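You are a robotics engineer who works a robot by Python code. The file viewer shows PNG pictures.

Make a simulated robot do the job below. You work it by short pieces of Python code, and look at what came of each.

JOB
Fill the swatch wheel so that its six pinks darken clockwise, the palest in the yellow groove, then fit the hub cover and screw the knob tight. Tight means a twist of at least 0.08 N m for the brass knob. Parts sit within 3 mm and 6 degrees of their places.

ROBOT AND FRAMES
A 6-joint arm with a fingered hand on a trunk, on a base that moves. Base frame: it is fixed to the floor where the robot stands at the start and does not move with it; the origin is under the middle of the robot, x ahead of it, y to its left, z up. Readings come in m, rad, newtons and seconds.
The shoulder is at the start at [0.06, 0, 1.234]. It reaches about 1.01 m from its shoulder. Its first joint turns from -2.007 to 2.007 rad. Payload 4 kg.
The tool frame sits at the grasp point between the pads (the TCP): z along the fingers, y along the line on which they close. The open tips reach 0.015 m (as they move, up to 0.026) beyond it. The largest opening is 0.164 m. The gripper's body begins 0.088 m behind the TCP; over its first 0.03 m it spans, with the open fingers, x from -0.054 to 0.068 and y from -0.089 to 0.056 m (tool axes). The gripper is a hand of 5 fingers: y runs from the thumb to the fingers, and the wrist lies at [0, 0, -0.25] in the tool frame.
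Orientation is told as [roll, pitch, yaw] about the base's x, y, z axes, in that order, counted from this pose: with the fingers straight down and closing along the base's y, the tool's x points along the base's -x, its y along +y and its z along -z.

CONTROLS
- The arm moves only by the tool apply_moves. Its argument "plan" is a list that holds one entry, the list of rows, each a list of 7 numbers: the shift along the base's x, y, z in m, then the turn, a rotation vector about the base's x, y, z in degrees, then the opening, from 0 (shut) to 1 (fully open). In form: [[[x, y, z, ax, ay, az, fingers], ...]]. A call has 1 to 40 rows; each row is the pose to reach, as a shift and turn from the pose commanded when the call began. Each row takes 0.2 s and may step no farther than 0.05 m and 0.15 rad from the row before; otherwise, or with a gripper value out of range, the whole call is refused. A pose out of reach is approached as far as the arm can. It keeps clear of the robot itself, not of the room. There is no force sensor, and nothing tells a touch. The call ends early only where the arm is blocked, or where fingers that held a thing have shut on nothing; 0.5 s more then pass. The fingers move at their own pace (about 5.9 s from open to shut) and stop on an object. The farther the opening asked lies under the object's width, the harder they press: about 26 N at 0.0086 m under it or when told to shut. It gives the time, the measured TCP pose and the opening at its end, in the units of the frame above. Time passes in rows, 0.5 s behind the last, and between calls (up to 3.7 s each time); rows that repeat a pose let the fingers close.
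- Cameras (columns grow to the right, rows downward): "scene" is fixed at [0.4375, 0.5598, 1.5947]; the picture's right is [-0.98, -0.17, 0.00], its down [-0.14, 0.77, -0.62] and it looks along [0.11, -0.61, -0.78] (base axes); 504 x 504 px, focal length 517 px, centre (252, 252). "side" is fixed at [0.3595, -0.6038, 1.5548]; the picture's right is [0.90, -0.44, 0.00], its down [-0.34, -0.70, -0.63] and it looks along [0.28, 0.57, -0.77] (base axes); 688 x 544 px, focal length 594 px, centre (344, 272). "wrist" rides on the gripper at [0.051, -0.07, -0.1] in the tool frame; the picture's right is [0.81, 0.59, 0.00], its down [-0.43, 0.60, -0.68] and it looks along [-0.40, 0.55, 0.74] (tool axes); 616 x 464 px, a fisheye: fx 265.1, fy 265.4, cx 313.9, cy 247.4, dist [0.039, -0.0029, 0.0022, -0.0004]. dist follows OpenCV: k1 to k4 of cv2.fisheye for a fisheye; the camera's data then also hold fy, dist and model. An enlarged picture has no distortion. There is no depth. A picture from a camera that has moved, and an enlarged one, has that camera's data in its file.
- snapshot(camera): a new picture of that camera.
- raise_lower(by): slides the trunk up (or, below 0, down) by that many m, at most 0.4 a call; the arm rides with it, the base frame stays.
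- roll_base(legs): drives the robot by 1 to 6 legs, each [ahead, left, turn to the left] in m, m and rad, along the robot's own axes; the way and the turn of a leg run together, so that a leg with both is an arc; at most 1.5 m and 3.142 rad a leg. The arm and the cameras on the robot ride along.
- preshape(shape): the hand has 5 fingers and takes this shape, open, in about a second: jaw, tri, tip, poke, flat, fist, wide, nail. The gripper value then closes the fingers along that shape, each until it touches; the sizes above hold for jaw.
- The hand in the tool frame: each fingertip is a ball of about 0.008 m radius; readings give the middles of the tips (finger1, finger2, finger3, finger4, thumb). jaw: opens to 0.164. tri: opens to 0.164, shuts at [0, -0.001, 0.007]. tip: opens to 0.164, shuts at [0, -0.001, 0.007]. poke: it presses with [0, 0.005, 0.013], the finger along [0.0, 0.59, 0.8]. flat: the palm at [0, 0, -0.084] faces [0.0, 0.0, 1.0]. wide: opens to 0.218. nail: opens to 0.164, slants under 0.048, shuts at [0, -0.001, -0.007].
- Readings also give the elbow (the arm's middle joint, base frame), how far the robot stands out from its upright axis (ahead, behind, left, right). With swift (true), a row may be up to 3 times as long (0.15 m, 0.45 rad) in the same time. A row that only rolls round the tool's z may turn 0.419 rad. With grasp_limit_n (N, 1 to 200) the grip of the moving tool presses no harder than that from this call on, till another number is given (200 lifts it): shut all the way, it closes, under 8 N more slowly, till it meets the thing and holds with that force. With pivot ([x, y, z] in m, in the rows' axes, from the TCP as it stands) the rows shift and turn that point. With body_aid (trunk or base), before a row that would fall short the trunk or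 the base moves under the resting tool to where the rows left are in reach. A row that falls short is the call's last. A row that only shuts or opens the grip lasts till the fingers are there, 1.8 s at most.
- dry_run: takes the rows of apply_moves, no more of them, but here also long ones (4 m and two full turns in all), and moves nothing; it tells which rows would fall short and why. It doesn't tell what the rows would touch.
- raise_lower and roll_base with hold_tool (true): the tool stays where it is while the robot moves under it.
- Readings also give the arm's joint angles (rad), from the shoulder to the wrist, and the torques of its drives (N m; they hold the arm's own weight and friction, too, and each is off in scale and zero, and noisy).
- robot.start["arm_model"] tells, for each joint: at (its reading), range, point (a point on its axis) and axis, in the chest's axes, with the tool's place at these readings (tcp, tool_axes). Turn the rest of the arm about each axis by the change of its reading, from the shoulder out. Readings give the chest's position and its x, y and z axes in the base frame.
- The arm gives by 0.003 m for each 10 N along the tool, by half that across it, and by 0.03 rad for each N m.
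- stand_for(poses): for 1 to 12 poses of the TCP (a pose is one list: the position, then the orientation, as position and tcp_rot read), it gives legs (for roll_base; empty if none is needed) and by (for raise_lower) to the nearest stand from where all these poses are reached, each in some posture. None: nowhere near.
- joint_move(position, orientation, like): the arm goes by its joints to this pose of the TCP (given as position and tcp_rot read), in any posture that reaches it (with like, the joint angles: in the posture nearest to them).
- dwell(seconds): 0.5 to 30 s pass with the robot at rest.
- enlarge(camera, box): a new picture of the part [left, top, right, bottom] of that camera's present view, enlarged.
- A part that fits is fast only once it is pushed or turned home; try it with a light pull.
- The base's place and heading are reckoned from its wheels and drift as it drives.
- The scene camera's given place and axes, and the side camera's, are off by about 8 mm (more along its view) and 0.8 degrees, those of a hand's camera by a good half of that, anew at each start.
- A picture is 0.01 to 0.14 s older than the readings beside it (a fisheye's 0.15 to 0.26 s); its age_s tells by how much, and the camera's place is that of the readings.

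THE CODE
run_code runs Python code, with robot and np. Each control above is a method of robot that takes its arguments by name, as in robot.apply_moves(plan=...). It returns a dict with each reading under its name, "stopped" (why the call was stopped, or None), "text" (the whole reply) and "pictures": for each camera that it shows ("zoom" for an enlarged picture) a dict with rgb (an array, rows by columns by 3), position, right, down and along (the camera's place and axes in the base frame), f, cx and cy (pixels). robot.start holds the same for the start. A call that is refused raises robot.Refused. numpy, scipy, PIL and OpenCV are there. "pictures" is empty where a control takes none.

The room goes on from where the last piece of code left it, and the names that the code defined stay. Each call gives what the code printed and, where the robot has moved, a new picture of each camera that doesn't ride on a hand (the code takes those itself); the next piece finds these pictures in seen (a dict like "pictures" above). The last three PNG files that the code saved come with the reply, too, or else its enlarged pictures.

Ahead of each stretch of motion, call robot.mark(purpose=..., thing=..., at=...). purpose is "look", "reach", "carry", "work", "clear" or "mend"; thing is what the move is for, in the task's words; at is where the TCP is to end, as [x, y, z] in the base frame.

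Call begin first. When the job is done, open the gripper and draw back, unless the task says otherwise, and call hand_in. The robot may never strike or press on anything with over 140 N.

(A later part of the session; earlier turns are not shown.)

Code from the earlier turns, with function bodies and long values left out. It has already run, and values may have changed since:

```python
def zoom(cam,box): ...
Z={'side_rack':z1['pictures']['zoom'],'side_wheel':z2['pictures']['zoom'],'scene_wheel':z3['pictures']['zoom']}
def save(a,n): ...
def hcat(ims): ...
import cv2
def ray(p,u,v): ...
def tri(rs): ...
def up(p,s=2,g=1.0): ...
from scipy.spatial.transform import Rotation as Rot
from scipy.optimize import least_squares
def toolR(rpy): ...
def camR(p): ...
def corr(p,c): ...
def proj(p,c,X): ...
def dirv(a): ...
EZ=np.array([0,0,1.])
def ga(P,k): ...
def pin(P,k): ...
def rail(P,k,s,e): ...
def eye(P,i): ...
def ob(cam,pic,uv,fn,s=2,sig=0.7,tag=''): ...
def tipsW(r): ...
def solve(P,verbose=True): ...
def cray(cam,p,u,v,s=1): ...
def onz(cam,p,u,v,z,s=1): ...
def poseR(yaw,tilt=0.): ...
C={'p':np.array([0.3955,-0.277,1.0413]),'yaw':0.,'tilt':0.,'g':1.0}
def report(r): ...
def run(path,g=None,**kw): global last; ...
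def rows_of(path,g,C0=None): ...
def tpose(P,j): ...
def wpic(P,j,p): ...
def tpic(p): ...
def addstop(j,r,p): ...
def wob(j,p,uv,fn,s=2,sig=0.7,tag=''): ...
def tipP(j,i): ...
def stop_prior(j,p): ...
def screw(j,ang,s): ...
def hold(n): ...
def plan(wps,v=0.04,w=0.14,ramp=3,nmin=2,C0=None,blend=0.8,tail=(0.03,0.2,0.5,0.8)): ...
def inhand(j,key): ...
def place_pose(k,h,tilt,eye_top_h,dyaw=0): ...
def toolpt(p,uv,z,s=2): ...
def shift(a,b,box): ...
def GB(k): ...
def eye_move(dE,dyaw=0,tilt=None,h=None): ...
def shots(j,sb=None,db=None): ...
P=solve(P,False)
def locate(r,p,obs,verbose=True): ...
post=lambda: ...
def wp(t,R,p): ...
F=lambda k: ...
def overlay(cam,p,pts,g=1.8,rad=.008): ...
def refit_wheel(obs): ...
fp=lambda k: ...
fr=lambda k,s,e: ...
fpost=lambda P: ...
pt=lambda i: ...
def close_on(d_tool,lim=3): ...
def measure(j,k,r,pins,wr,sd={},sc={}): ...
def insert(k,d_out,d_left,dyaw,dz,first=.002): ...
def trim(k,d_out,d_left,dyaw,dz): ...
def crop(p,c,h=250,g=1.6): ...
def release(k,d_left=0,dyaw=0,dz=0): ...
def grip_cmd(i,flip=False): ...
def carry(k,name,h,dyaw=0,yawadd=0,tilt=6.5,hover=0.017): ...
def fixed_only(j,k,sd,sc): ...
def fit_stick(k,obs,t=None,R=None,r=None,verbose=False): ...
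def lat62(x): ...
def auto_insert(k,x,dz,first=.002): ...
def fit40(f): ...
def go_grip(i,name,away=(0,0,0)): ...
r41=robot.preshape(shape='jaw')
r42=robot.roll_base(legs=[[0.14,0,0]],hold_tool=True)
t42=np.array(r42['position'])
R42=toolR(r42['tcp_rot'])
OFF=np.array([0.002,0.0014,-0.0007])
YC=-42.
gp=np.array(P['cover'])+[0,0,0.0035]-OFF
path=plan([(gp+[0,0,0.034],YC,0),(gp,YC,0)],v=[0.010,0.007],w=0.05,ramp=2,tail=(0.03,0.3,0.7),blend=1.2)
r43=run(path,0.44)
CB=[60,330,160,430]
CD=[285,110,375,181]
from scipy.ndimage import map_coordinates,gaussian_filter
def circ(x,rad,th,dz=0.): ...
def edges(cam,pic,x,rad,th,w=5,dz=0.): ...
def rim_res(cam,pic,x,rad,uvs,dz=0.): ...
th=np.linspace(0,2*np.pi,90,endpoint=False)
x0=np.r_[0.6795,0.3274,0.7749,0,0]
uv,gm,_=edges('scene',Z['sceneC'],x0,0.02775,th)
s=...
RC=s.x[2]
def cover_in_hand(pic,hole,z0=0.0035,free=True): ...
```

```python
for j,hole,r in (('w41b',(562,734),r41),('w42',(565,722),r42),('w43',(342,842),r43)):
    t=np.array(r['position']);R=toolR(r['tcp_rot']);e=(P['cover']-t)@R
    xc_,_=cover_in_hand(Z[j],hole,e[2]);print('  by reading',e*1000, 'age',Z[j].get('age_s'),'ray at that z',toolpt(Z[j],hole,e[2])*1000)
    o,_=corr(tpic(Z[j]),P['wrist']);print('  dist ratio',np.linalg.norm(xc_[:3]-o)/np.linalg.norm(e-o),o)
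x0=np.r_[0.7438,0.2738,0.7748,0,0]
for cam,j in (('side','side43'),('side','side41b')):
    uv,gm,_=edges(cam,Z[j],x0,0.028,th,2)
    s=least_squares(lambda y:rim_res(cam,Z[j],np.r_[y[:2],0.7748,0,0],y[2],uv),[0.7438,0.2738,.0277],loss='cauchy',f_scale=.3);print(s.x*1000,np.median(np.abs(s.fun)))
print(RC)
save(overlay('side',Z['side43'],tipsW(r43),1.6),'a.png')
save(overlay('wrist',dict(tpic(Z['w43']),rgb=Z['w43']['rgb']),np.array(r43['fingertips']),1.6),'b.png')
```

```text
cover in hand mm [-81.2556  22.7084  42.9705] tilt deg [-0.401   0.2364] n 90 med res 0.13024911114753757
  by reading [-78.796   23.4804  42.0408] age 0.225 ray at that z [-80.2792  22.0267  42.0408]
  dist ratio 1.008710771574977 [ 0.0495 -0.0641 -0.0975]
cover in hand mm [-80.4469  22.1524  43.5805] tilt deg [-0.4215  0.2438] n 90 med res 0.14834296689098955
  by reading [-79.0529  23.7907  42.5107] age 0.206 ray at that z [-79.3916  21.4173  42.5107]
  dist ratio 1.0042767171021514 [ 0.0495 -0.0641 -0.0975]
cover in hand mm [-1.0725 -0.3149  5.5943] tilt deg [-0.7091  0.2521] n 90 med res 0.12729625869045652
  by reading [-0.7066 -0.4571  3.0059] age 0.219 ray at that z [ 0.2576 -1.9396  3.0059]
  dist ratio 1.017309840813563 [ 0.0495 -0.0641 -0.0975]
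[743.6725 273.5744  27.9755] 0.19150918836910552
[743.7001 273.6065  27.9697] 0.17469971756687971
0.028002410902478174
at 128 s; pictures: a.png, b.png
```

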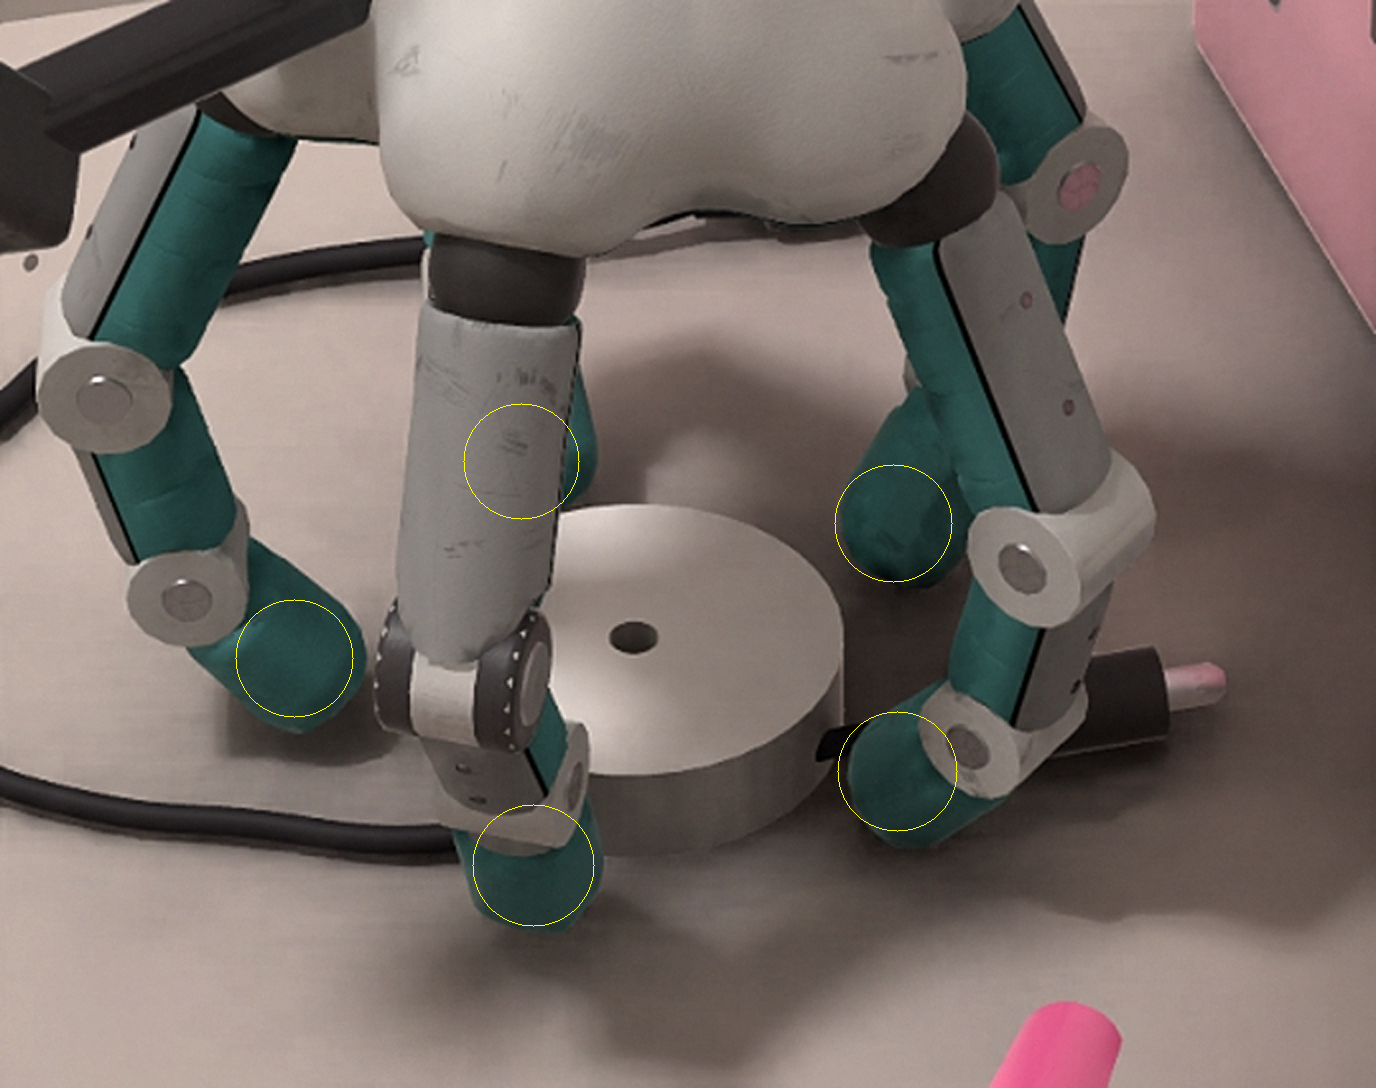

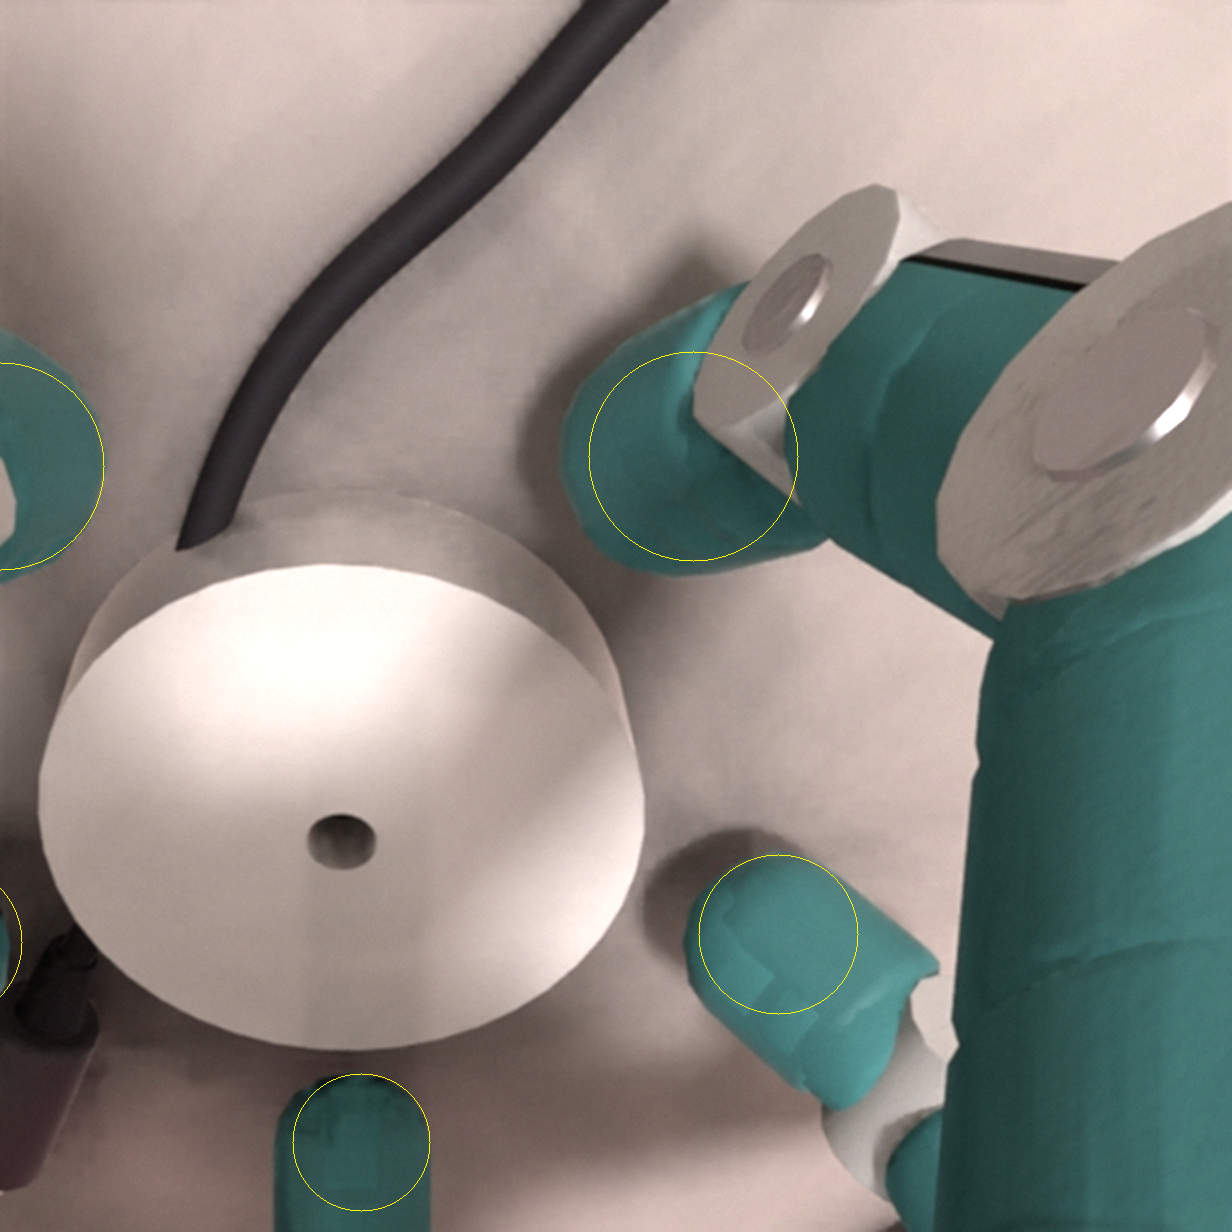

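```python
q=np.r_[C['p']+[-0.001,0,-0.0005],C['yaw'],0]
r44=run(np.array([q,q]),0.0,grasp_limit_n=8);print(r44['fingertips'])
WC=[208,130,408,330]
def shots2(j,sb,db,wb=WC):
    Z['w'+j]=zoom('wrist',wb);save(up(Z['w'+j],2,1.3),'a.png')
    Z['scene'+j]=zoom('scene',sb);Z['side'+j]=zoom('side',db)
    save(up(Z['scene'+j],2,1.6),'b.png');save(up(Z['side'+j],2,1.6),'c.png')
shots2('44',CB,CD)
```

```text
t 129.0 stopped None pos [0.7426, 0.2737, 0.7777] err mm [ 1.8943  1.4374 -0.9   ] rot err [-0.46  0.18 -0.28] open 0.0566
   q [-0.468, 1.169, 0.0, 1.351, -0.007, 0.627, -0.363] tau [-0.06, -24.72, -1.96, -6.32, 0.1, 0.15, 0.05]
[[0.0352, -0.0112, 0.0061], [0.0212, 0.0288, 0.0066], [-0.0206, 0.0297, 0.0056], [-0.0355, -0.0102, 0.0051], [0.001, -0.0346, 0.0063]]
at 129 s; pictures: scene, side, a.png, b.png, c.png
```

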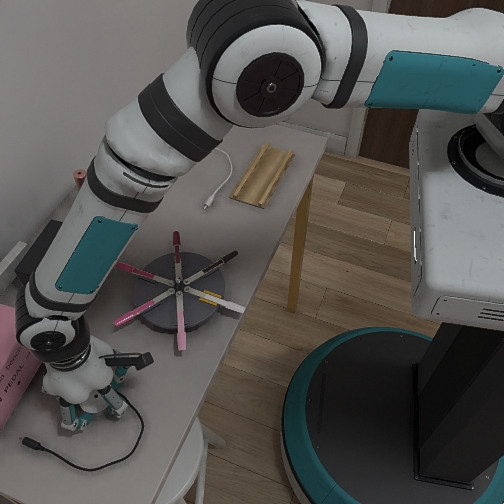

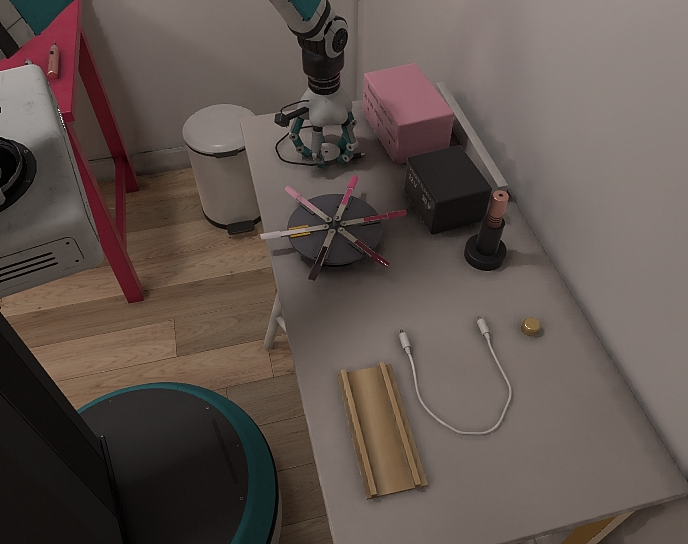

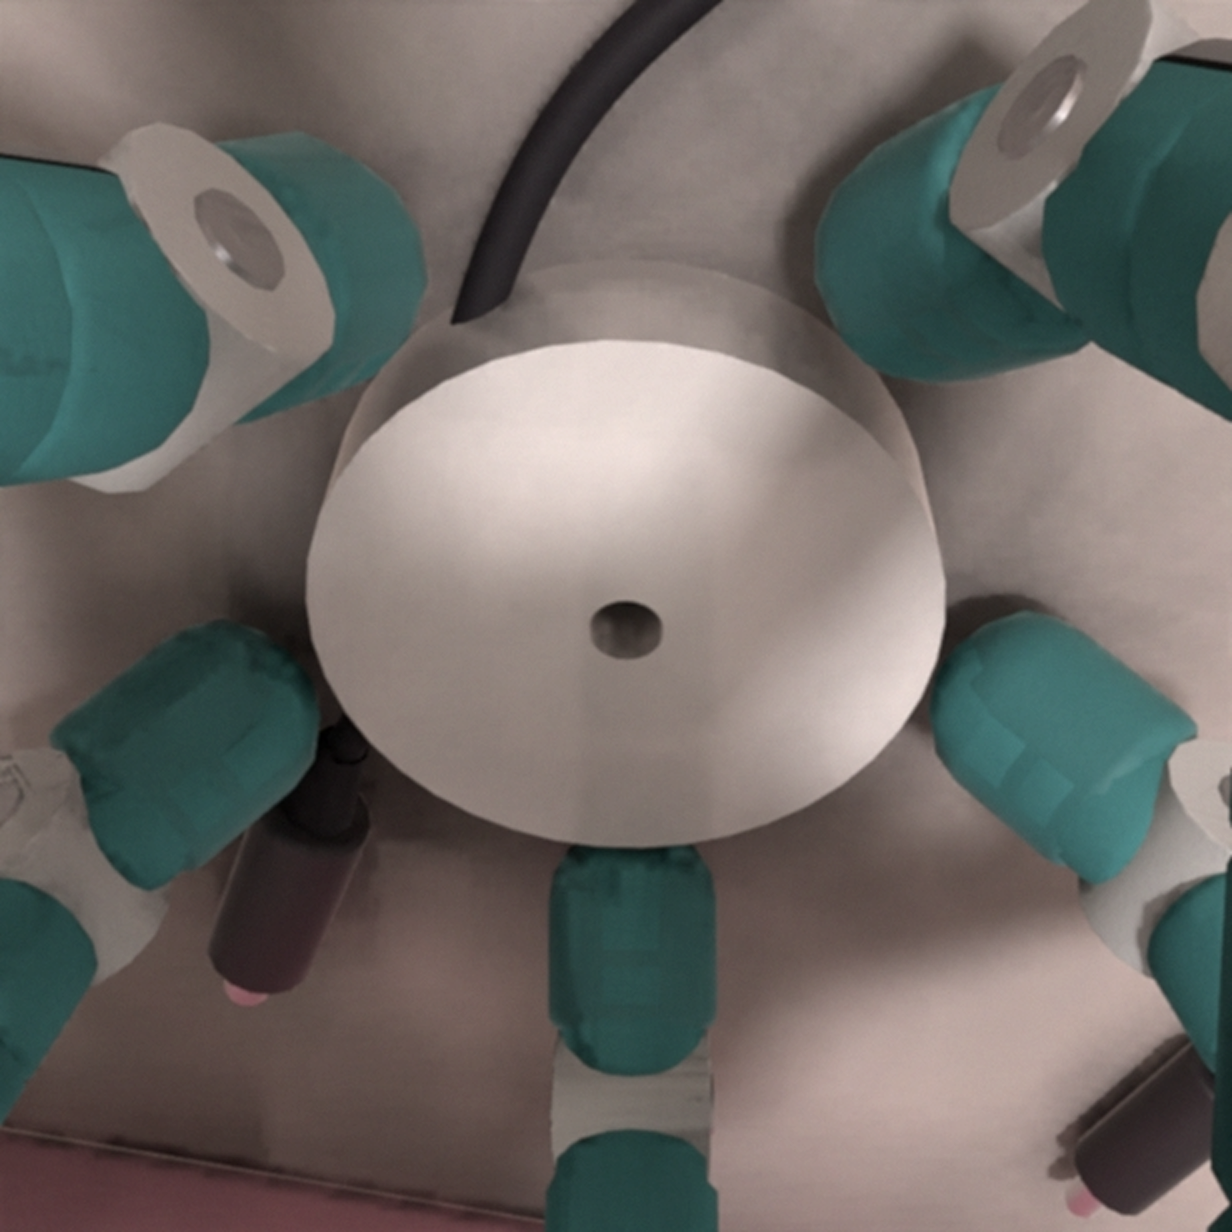

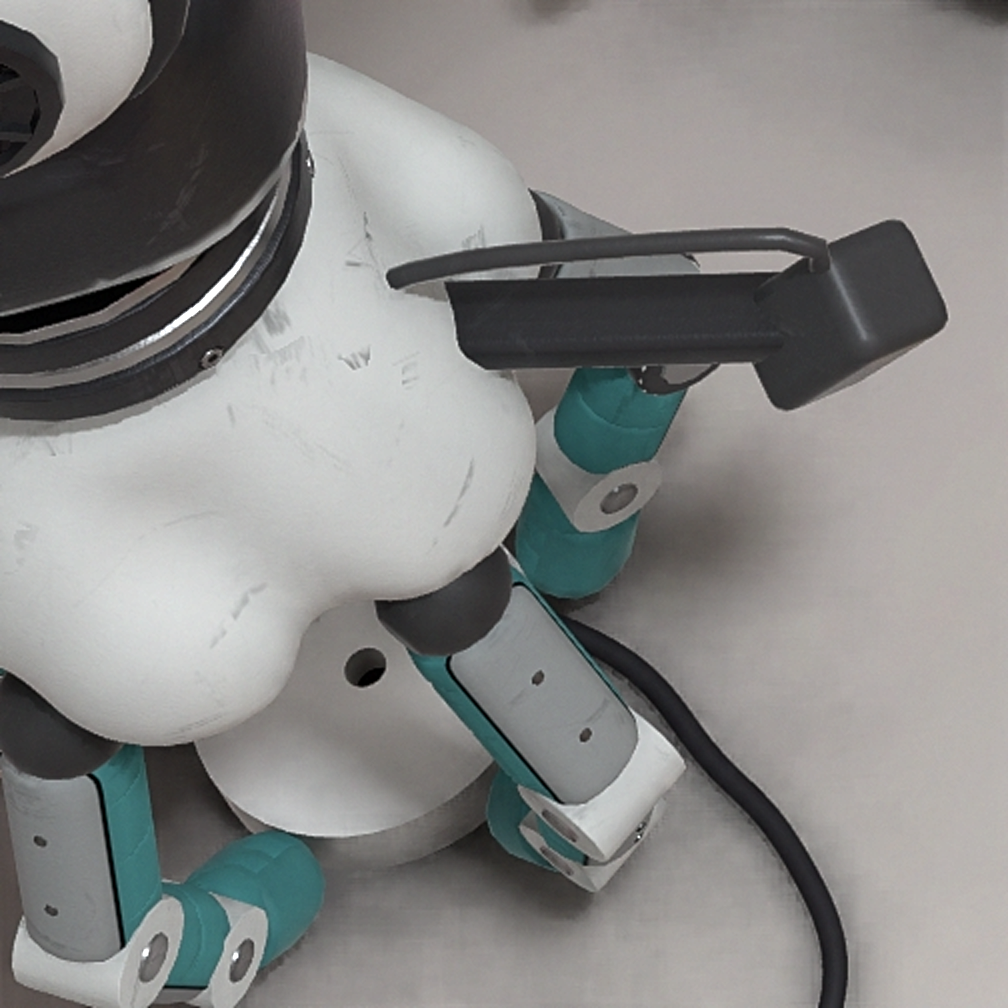

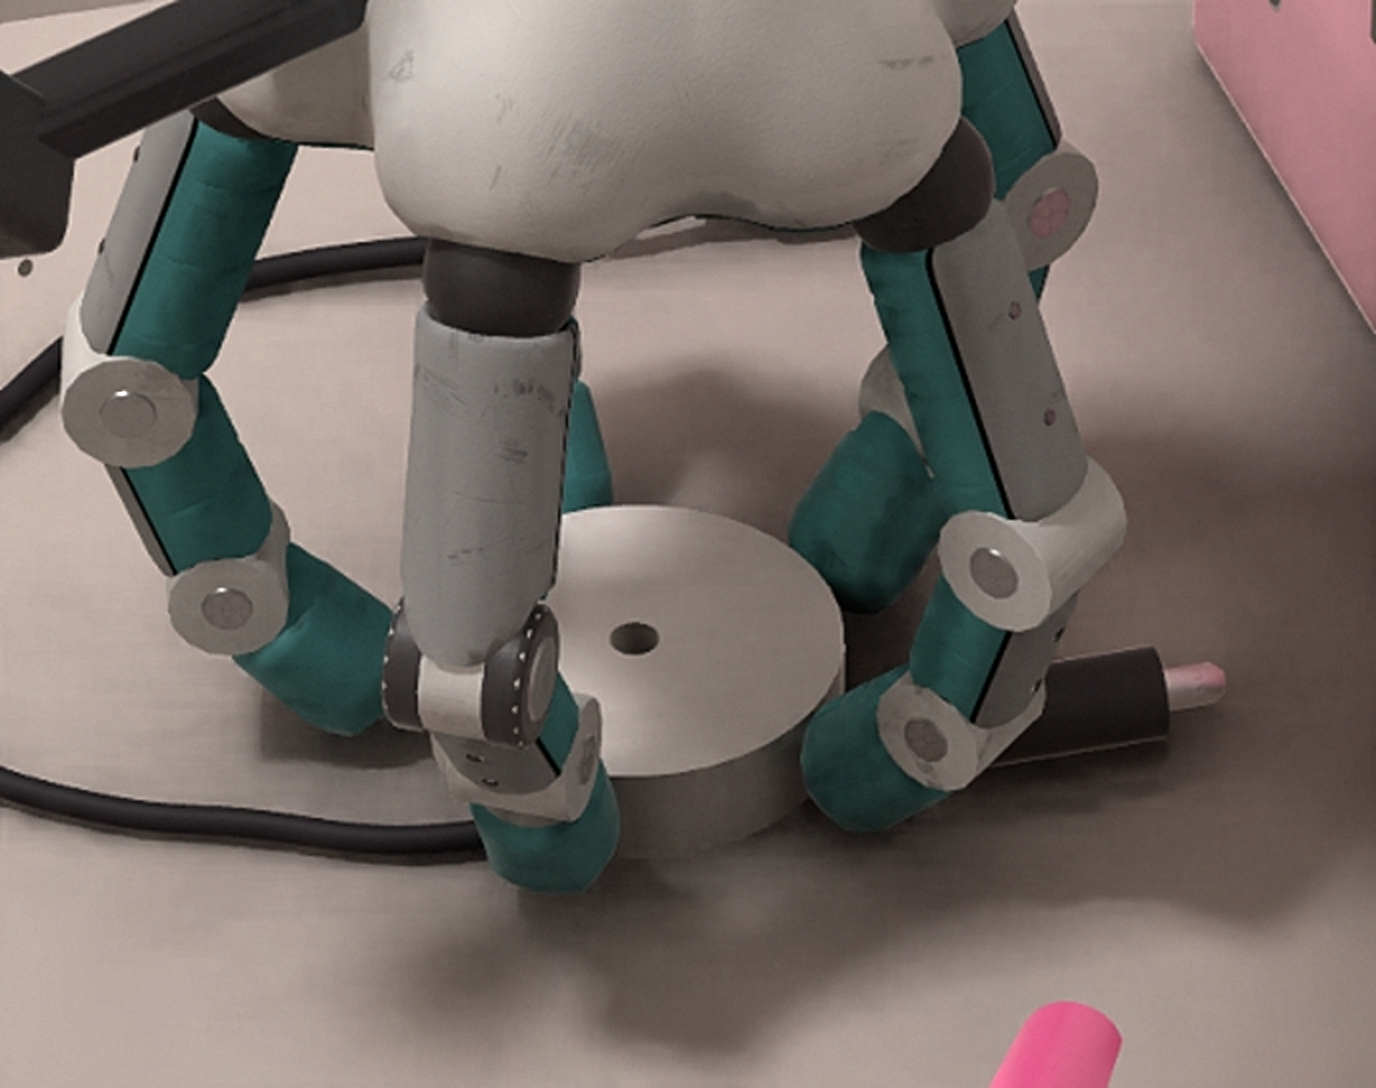

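```python
dC=np.array([0.7437,0.2736,0.7748])-C['p']
tp_=post()+[0,0,0.018]-dC
robot.mark(purpose='carry',thing='hub cover',at=[float(v) for v in P['wc']+[0,0,0.022]])
p0=C['p'].copy();YP=-54.
C1=dict(C,p=p0+[0,0,0.002])
path=plan([(np.r_[p0[:2]+[-0.004,-0.008],0.866],C['yaw'],0),(np.r_[tp_[:2]+[0.002,0.005],0.876],YP,0),(tp_,YP,0)],v=[0.025,0.035,0.015],ramp=3,C0=C1,tail=(0.004,0.03,0.2,0.5,0.8))
path=np.vstack([np.r_[p0+[0,0,0.0003],C['yaw'],0],np.r_[C1['p'],C['yaw'],0],path]);print(np.round(path,4))
r45=run(path,0.0);print(r45['fingertips'])
SB6=[128,225,228,325];DB6=[274,165,396,261]
shots2('45',SB6,DB6,[178,90,438,350])
```

```text
[[  0.7407   0.2723   0.7789 -42.       0.    ]
 [  0.7407   0.2723   0.7806 -42.       0.    ]
 [  0.7403   0.2715   0.7889 -42.       0.    ]
 [  0.7395   0.2699   0.8054 -42.0005   0.    ]
 [  0.7383   0.2673   0.8299 -42.022    0.    ]
 [  0.7356   0.2609   0.8516 -42.2804   0.    ]
 [  0.7285   0.2427   0.8642 -43.2896   0.    ]
 [  0.7172   0.2134   0.8683 -45.0009   0.    ]
 [  0.7049   0.181    0.8701 -46.9051   0.    ]
 [  0.6924   0.1485   0.8717 -48.8241   0.    ]
 [  0.68     0.1161   0.8732 -50.734    0.    ]
 [  0.6685   0.0859   0.8735 -52.4985   0.    ]
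 [  0.6607   0.0656   0.8684 -53.6326   0.    ]
 [  0.658    0.0586   0.8593 -53.9403   0.    ]
 [  0.6572   0.0565   0.8524 -53.9892   0.    ]
 [  0.6569   0.0558   0.8495 -53.9985   0.    ]
 [  0.6569   0.0557   0.8491 -53.9998   0.    ]
 [  0.6569   0.0557   0.8491 -54.       0.    ]]
t 132.7 stopped None pos [0.6588, 0.0557, 0.849] err mm [ 1.9474  0.0205 -0.0512] rot err [-0.03  0.05 -0.09] open 0.0513
   q [-0.12, 0.768, 0.0, 1.988, -0.002, 0.386, -0.508] tau [-0.02, -19.46, -1.85, -4.72, 0.04, 0.1, 0.11]
[[0.03, -0.0098, 0.0062], [0.0196, 0.0262, 0.0056], [-0.0176, 0.0256, 0.0069], [-0.0311, -0.0102, 0.0063], [0.0, -0.0332, 0.0065]]
at 133 s; pictures: scene, side, a.png, b.png, c.png
```

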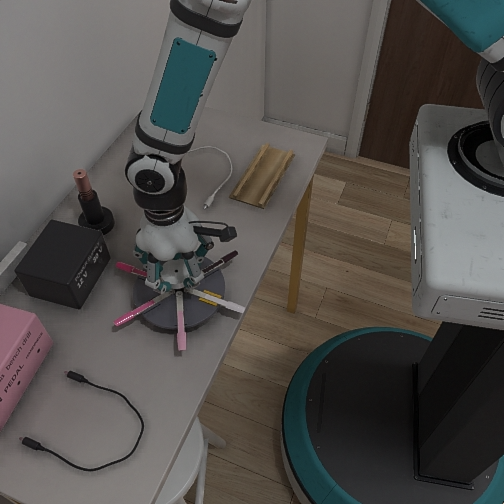

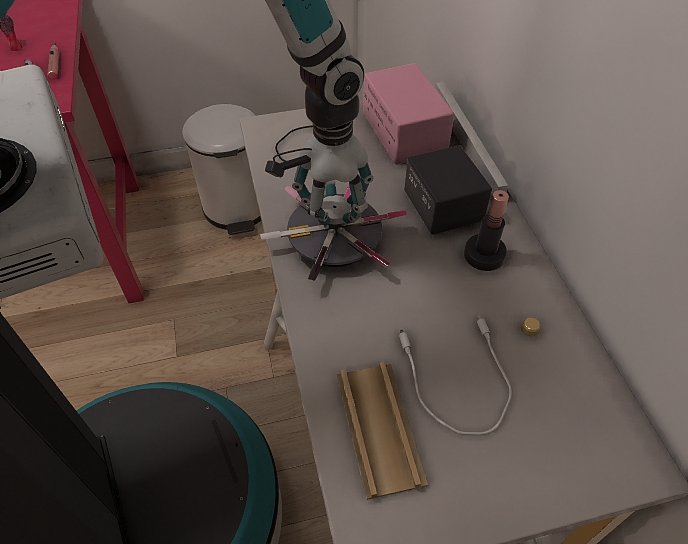

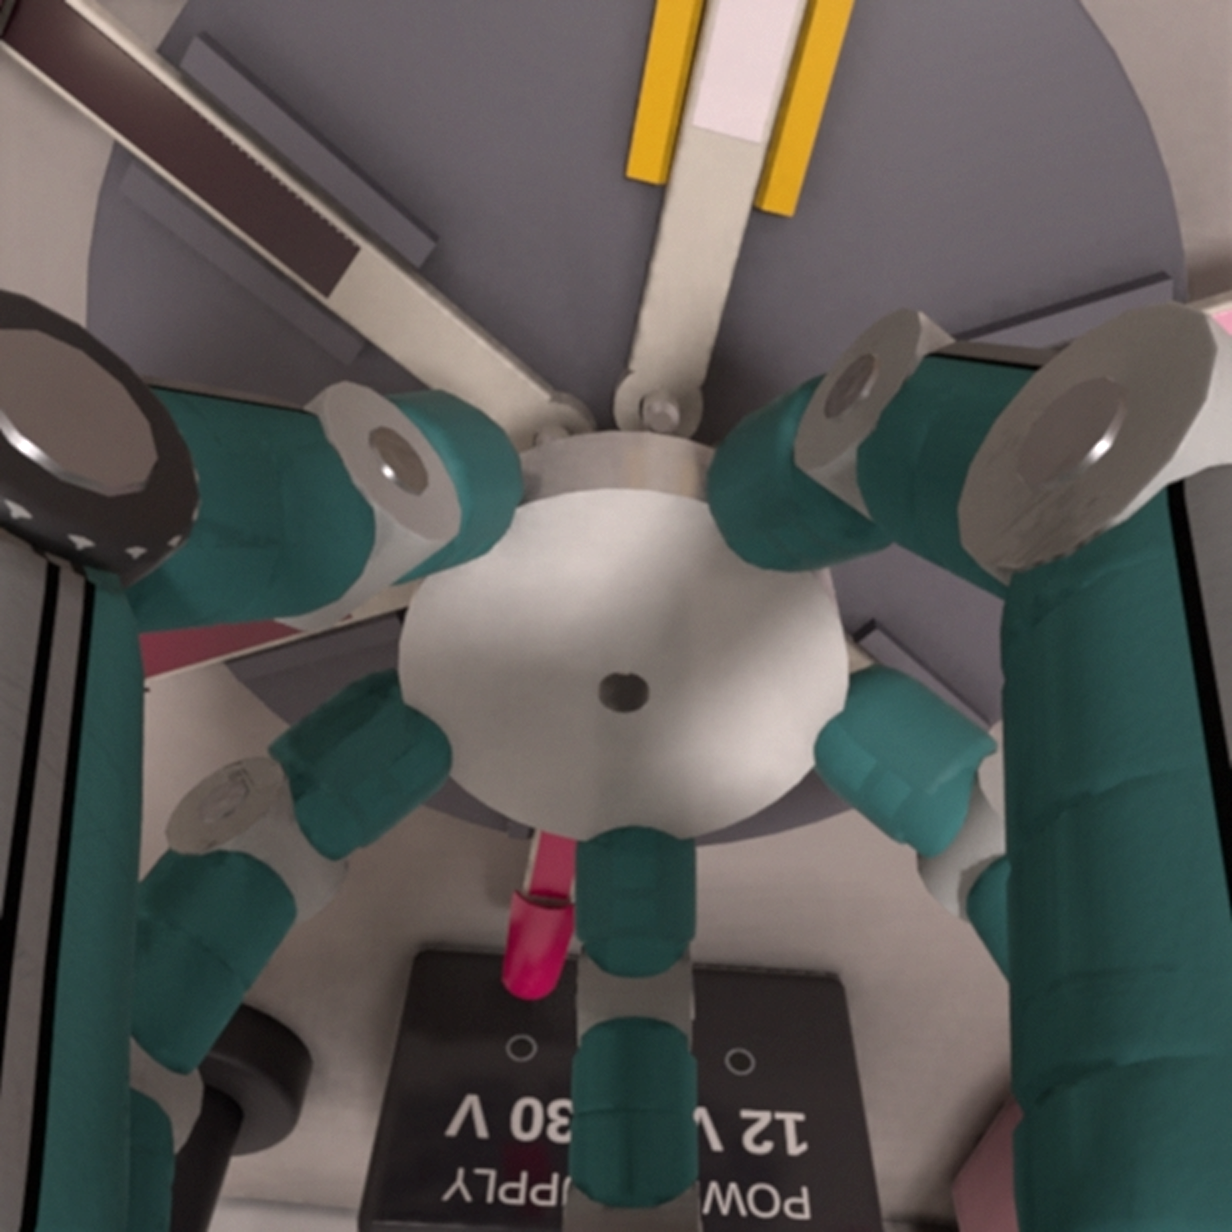

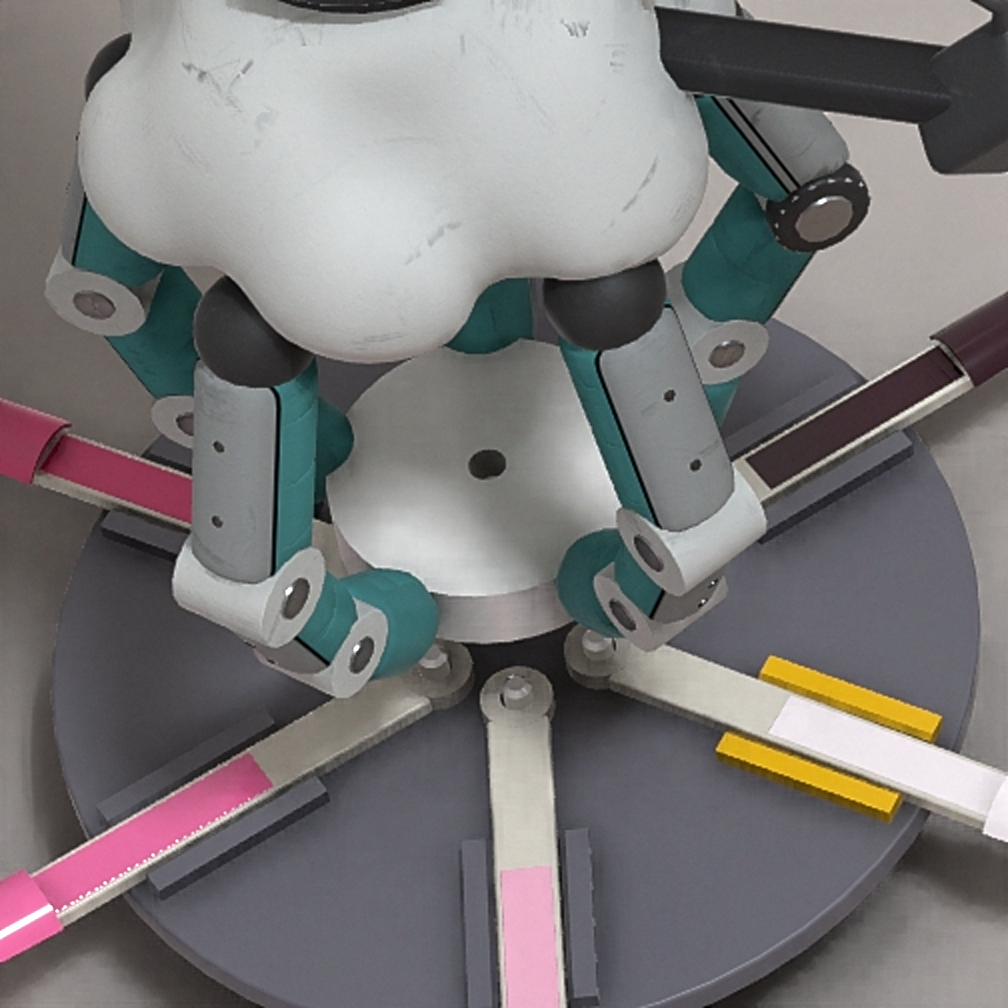

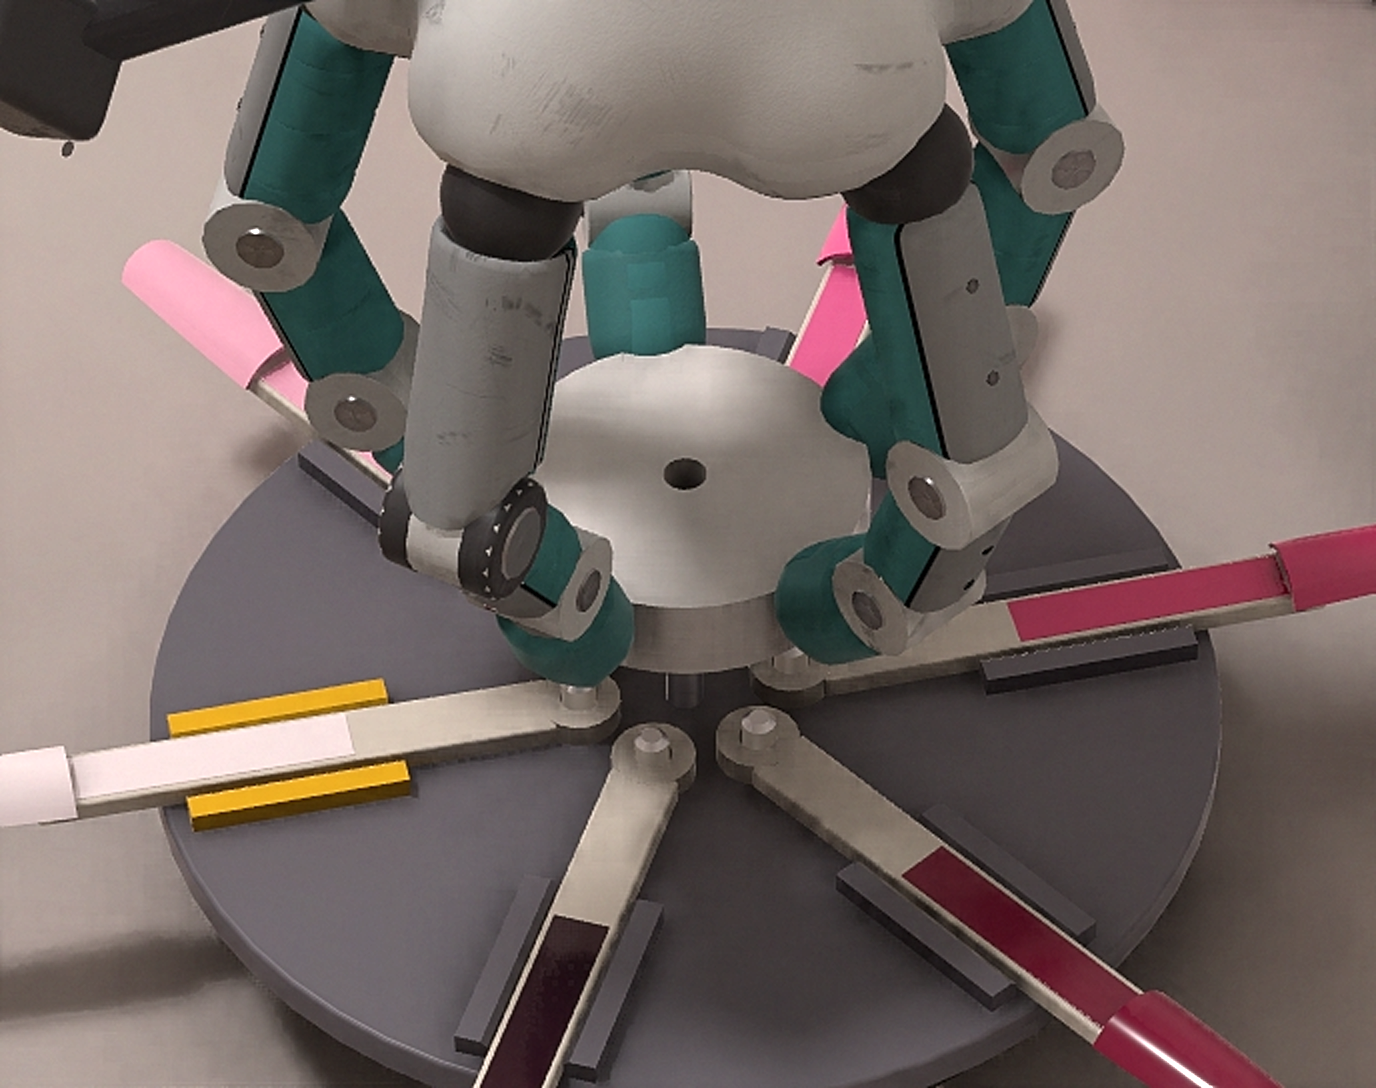

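```python
print('pins scene',proj(Z['scene45'],P['scene'],np.array([pin(P,1)]))*2,'seen (515,686)');print('pins side',proj(Z['side45'],P['side'],np.array([pin(P,5),pin(P,4)]))*2,'seen (651,737),(759,717)')
hx,e=tri([cray('side',Z['side45'],684.5,473.5,2),cray('scene',Z['scene45'],487,464.5,2)]);print(hx,e,(hx-post())*1000)
xc,_=cover_in_hand(Z['w45'],(623.5,692),0.009)
xc0,_=cover_in_hand(Z['w44'],(626,630),0.004)
def cover_world(j,hx):
    x=np.r_[hx,0,0];E={}
    for cam in ('side','scene'):
        uv,gm,_=edges(cam,Z[cam+j],x,RC,th,3);E[cam]=uv[gm>4]
    s=least_squares(lambda y:np.concatenate([rim_res(c,Z[c+j],y,RC,E[c]) for c in E]+[(y[:3]-hx)/.0002]),x,loss='cauchy',f_scale=.3,x_scale=.01)
    print('cover - post',(s.x[:3]-post())*1000,'above face',(s.x[2]-P['wc'][2])*1000,'tilt',np.degrees(s.x[3:]));return s.x
cw=cover_world('45',hx)
```

```text
pins scene [[516.632  682.6527]] seen (515,686)
pins side [[651.4539 734.904 ]
 [758.7664 716.3791]] seen (651,737),(759,717)
[0.6601 0.0558 0.8461] [0.0001, 0.0001] [ 0.2609 -1.2646 18.802 ]
cover in hand mm [-1.2334 -0.2744  3.5975] tilt deg [-0.4514  0.6304] n 67 med res 0.13593437230079902
cover in hand mm [-0.9415  0.2392  3.7682] tilt deg [-0.6084  0.3051] n 89 med res 0.13591305083380995
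cover - post [ 0.3251 -1.3777 18.6886] above face 49.01181113954489 tilt [0.2891 0.2528]
at 133 s; pictures: none, as the robot has not moved
```

```python
p0=C['p'].copy();d=-(cw[:3]-post());d[2]=0
r46=run(plan([(p0+d+[0,0,-0.003],YP,0),(p0+d+[0,0,-0.013],YP,0)],v=0.003,ramp=2,tail=(0.02,0.3),blend=0.3),0.0)
shots2('46',SB6,DB6,[178,90,438,350])
def hole(cam,pic,X):
    u=proj(pic,P[cam],X);g=pic['rgb'].astype(float).mean(2);r=26;u0,v0=np.round(u).astype(int)
    sub=g[v0-r:v0+r,u0-r:u0+r];m=(sub<0.75*np.median(sub)).astype(np.uint8)
    n,l,st,c=cv2.connectedComponentsWithStats(m);i=1+st[1:,4].argmax();return (c[i]+[u0-r+.5,v0-r+.5])*2
X=cw[:3]+d+[0,0,-.013];a,b=hole('side',Z['side46'],X),hole('scene',Z['scene46'],X);print(a,b)
hx,e=tri([cray('side',Z['side46'],*a,2),cray('scene',Z['scene46'],*b,2)]);print(e,(hx-post())*1000);cw=cover_world('46',hx)
```

```text
t 134.6 stopped None pos [0.657, 0.0586, 0.8354] err mm [ 0.4725  1.5428 -0.6512] rot err [-0.03  0.05 -0.09] open 0.0513
   q [-0.126, 0.801, 0.0, 1.974, -0.002, 0.365, -0.503] tau [0.32, -20.08, -1.94, -4.15, 0.22, -0.01, -0.01]
[679.0902 528.6767] [494.6035 517.3789]
[0.0001, 0.0001] [-0.0414  0.5855  5.5989]
cover - post [-0.0092  0.5878  5.6134] above face 35.93668451138865 tilt [0.2897 0.0964]
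at 135 s; pictures: scene, side, a.png, b.png, c.png
```

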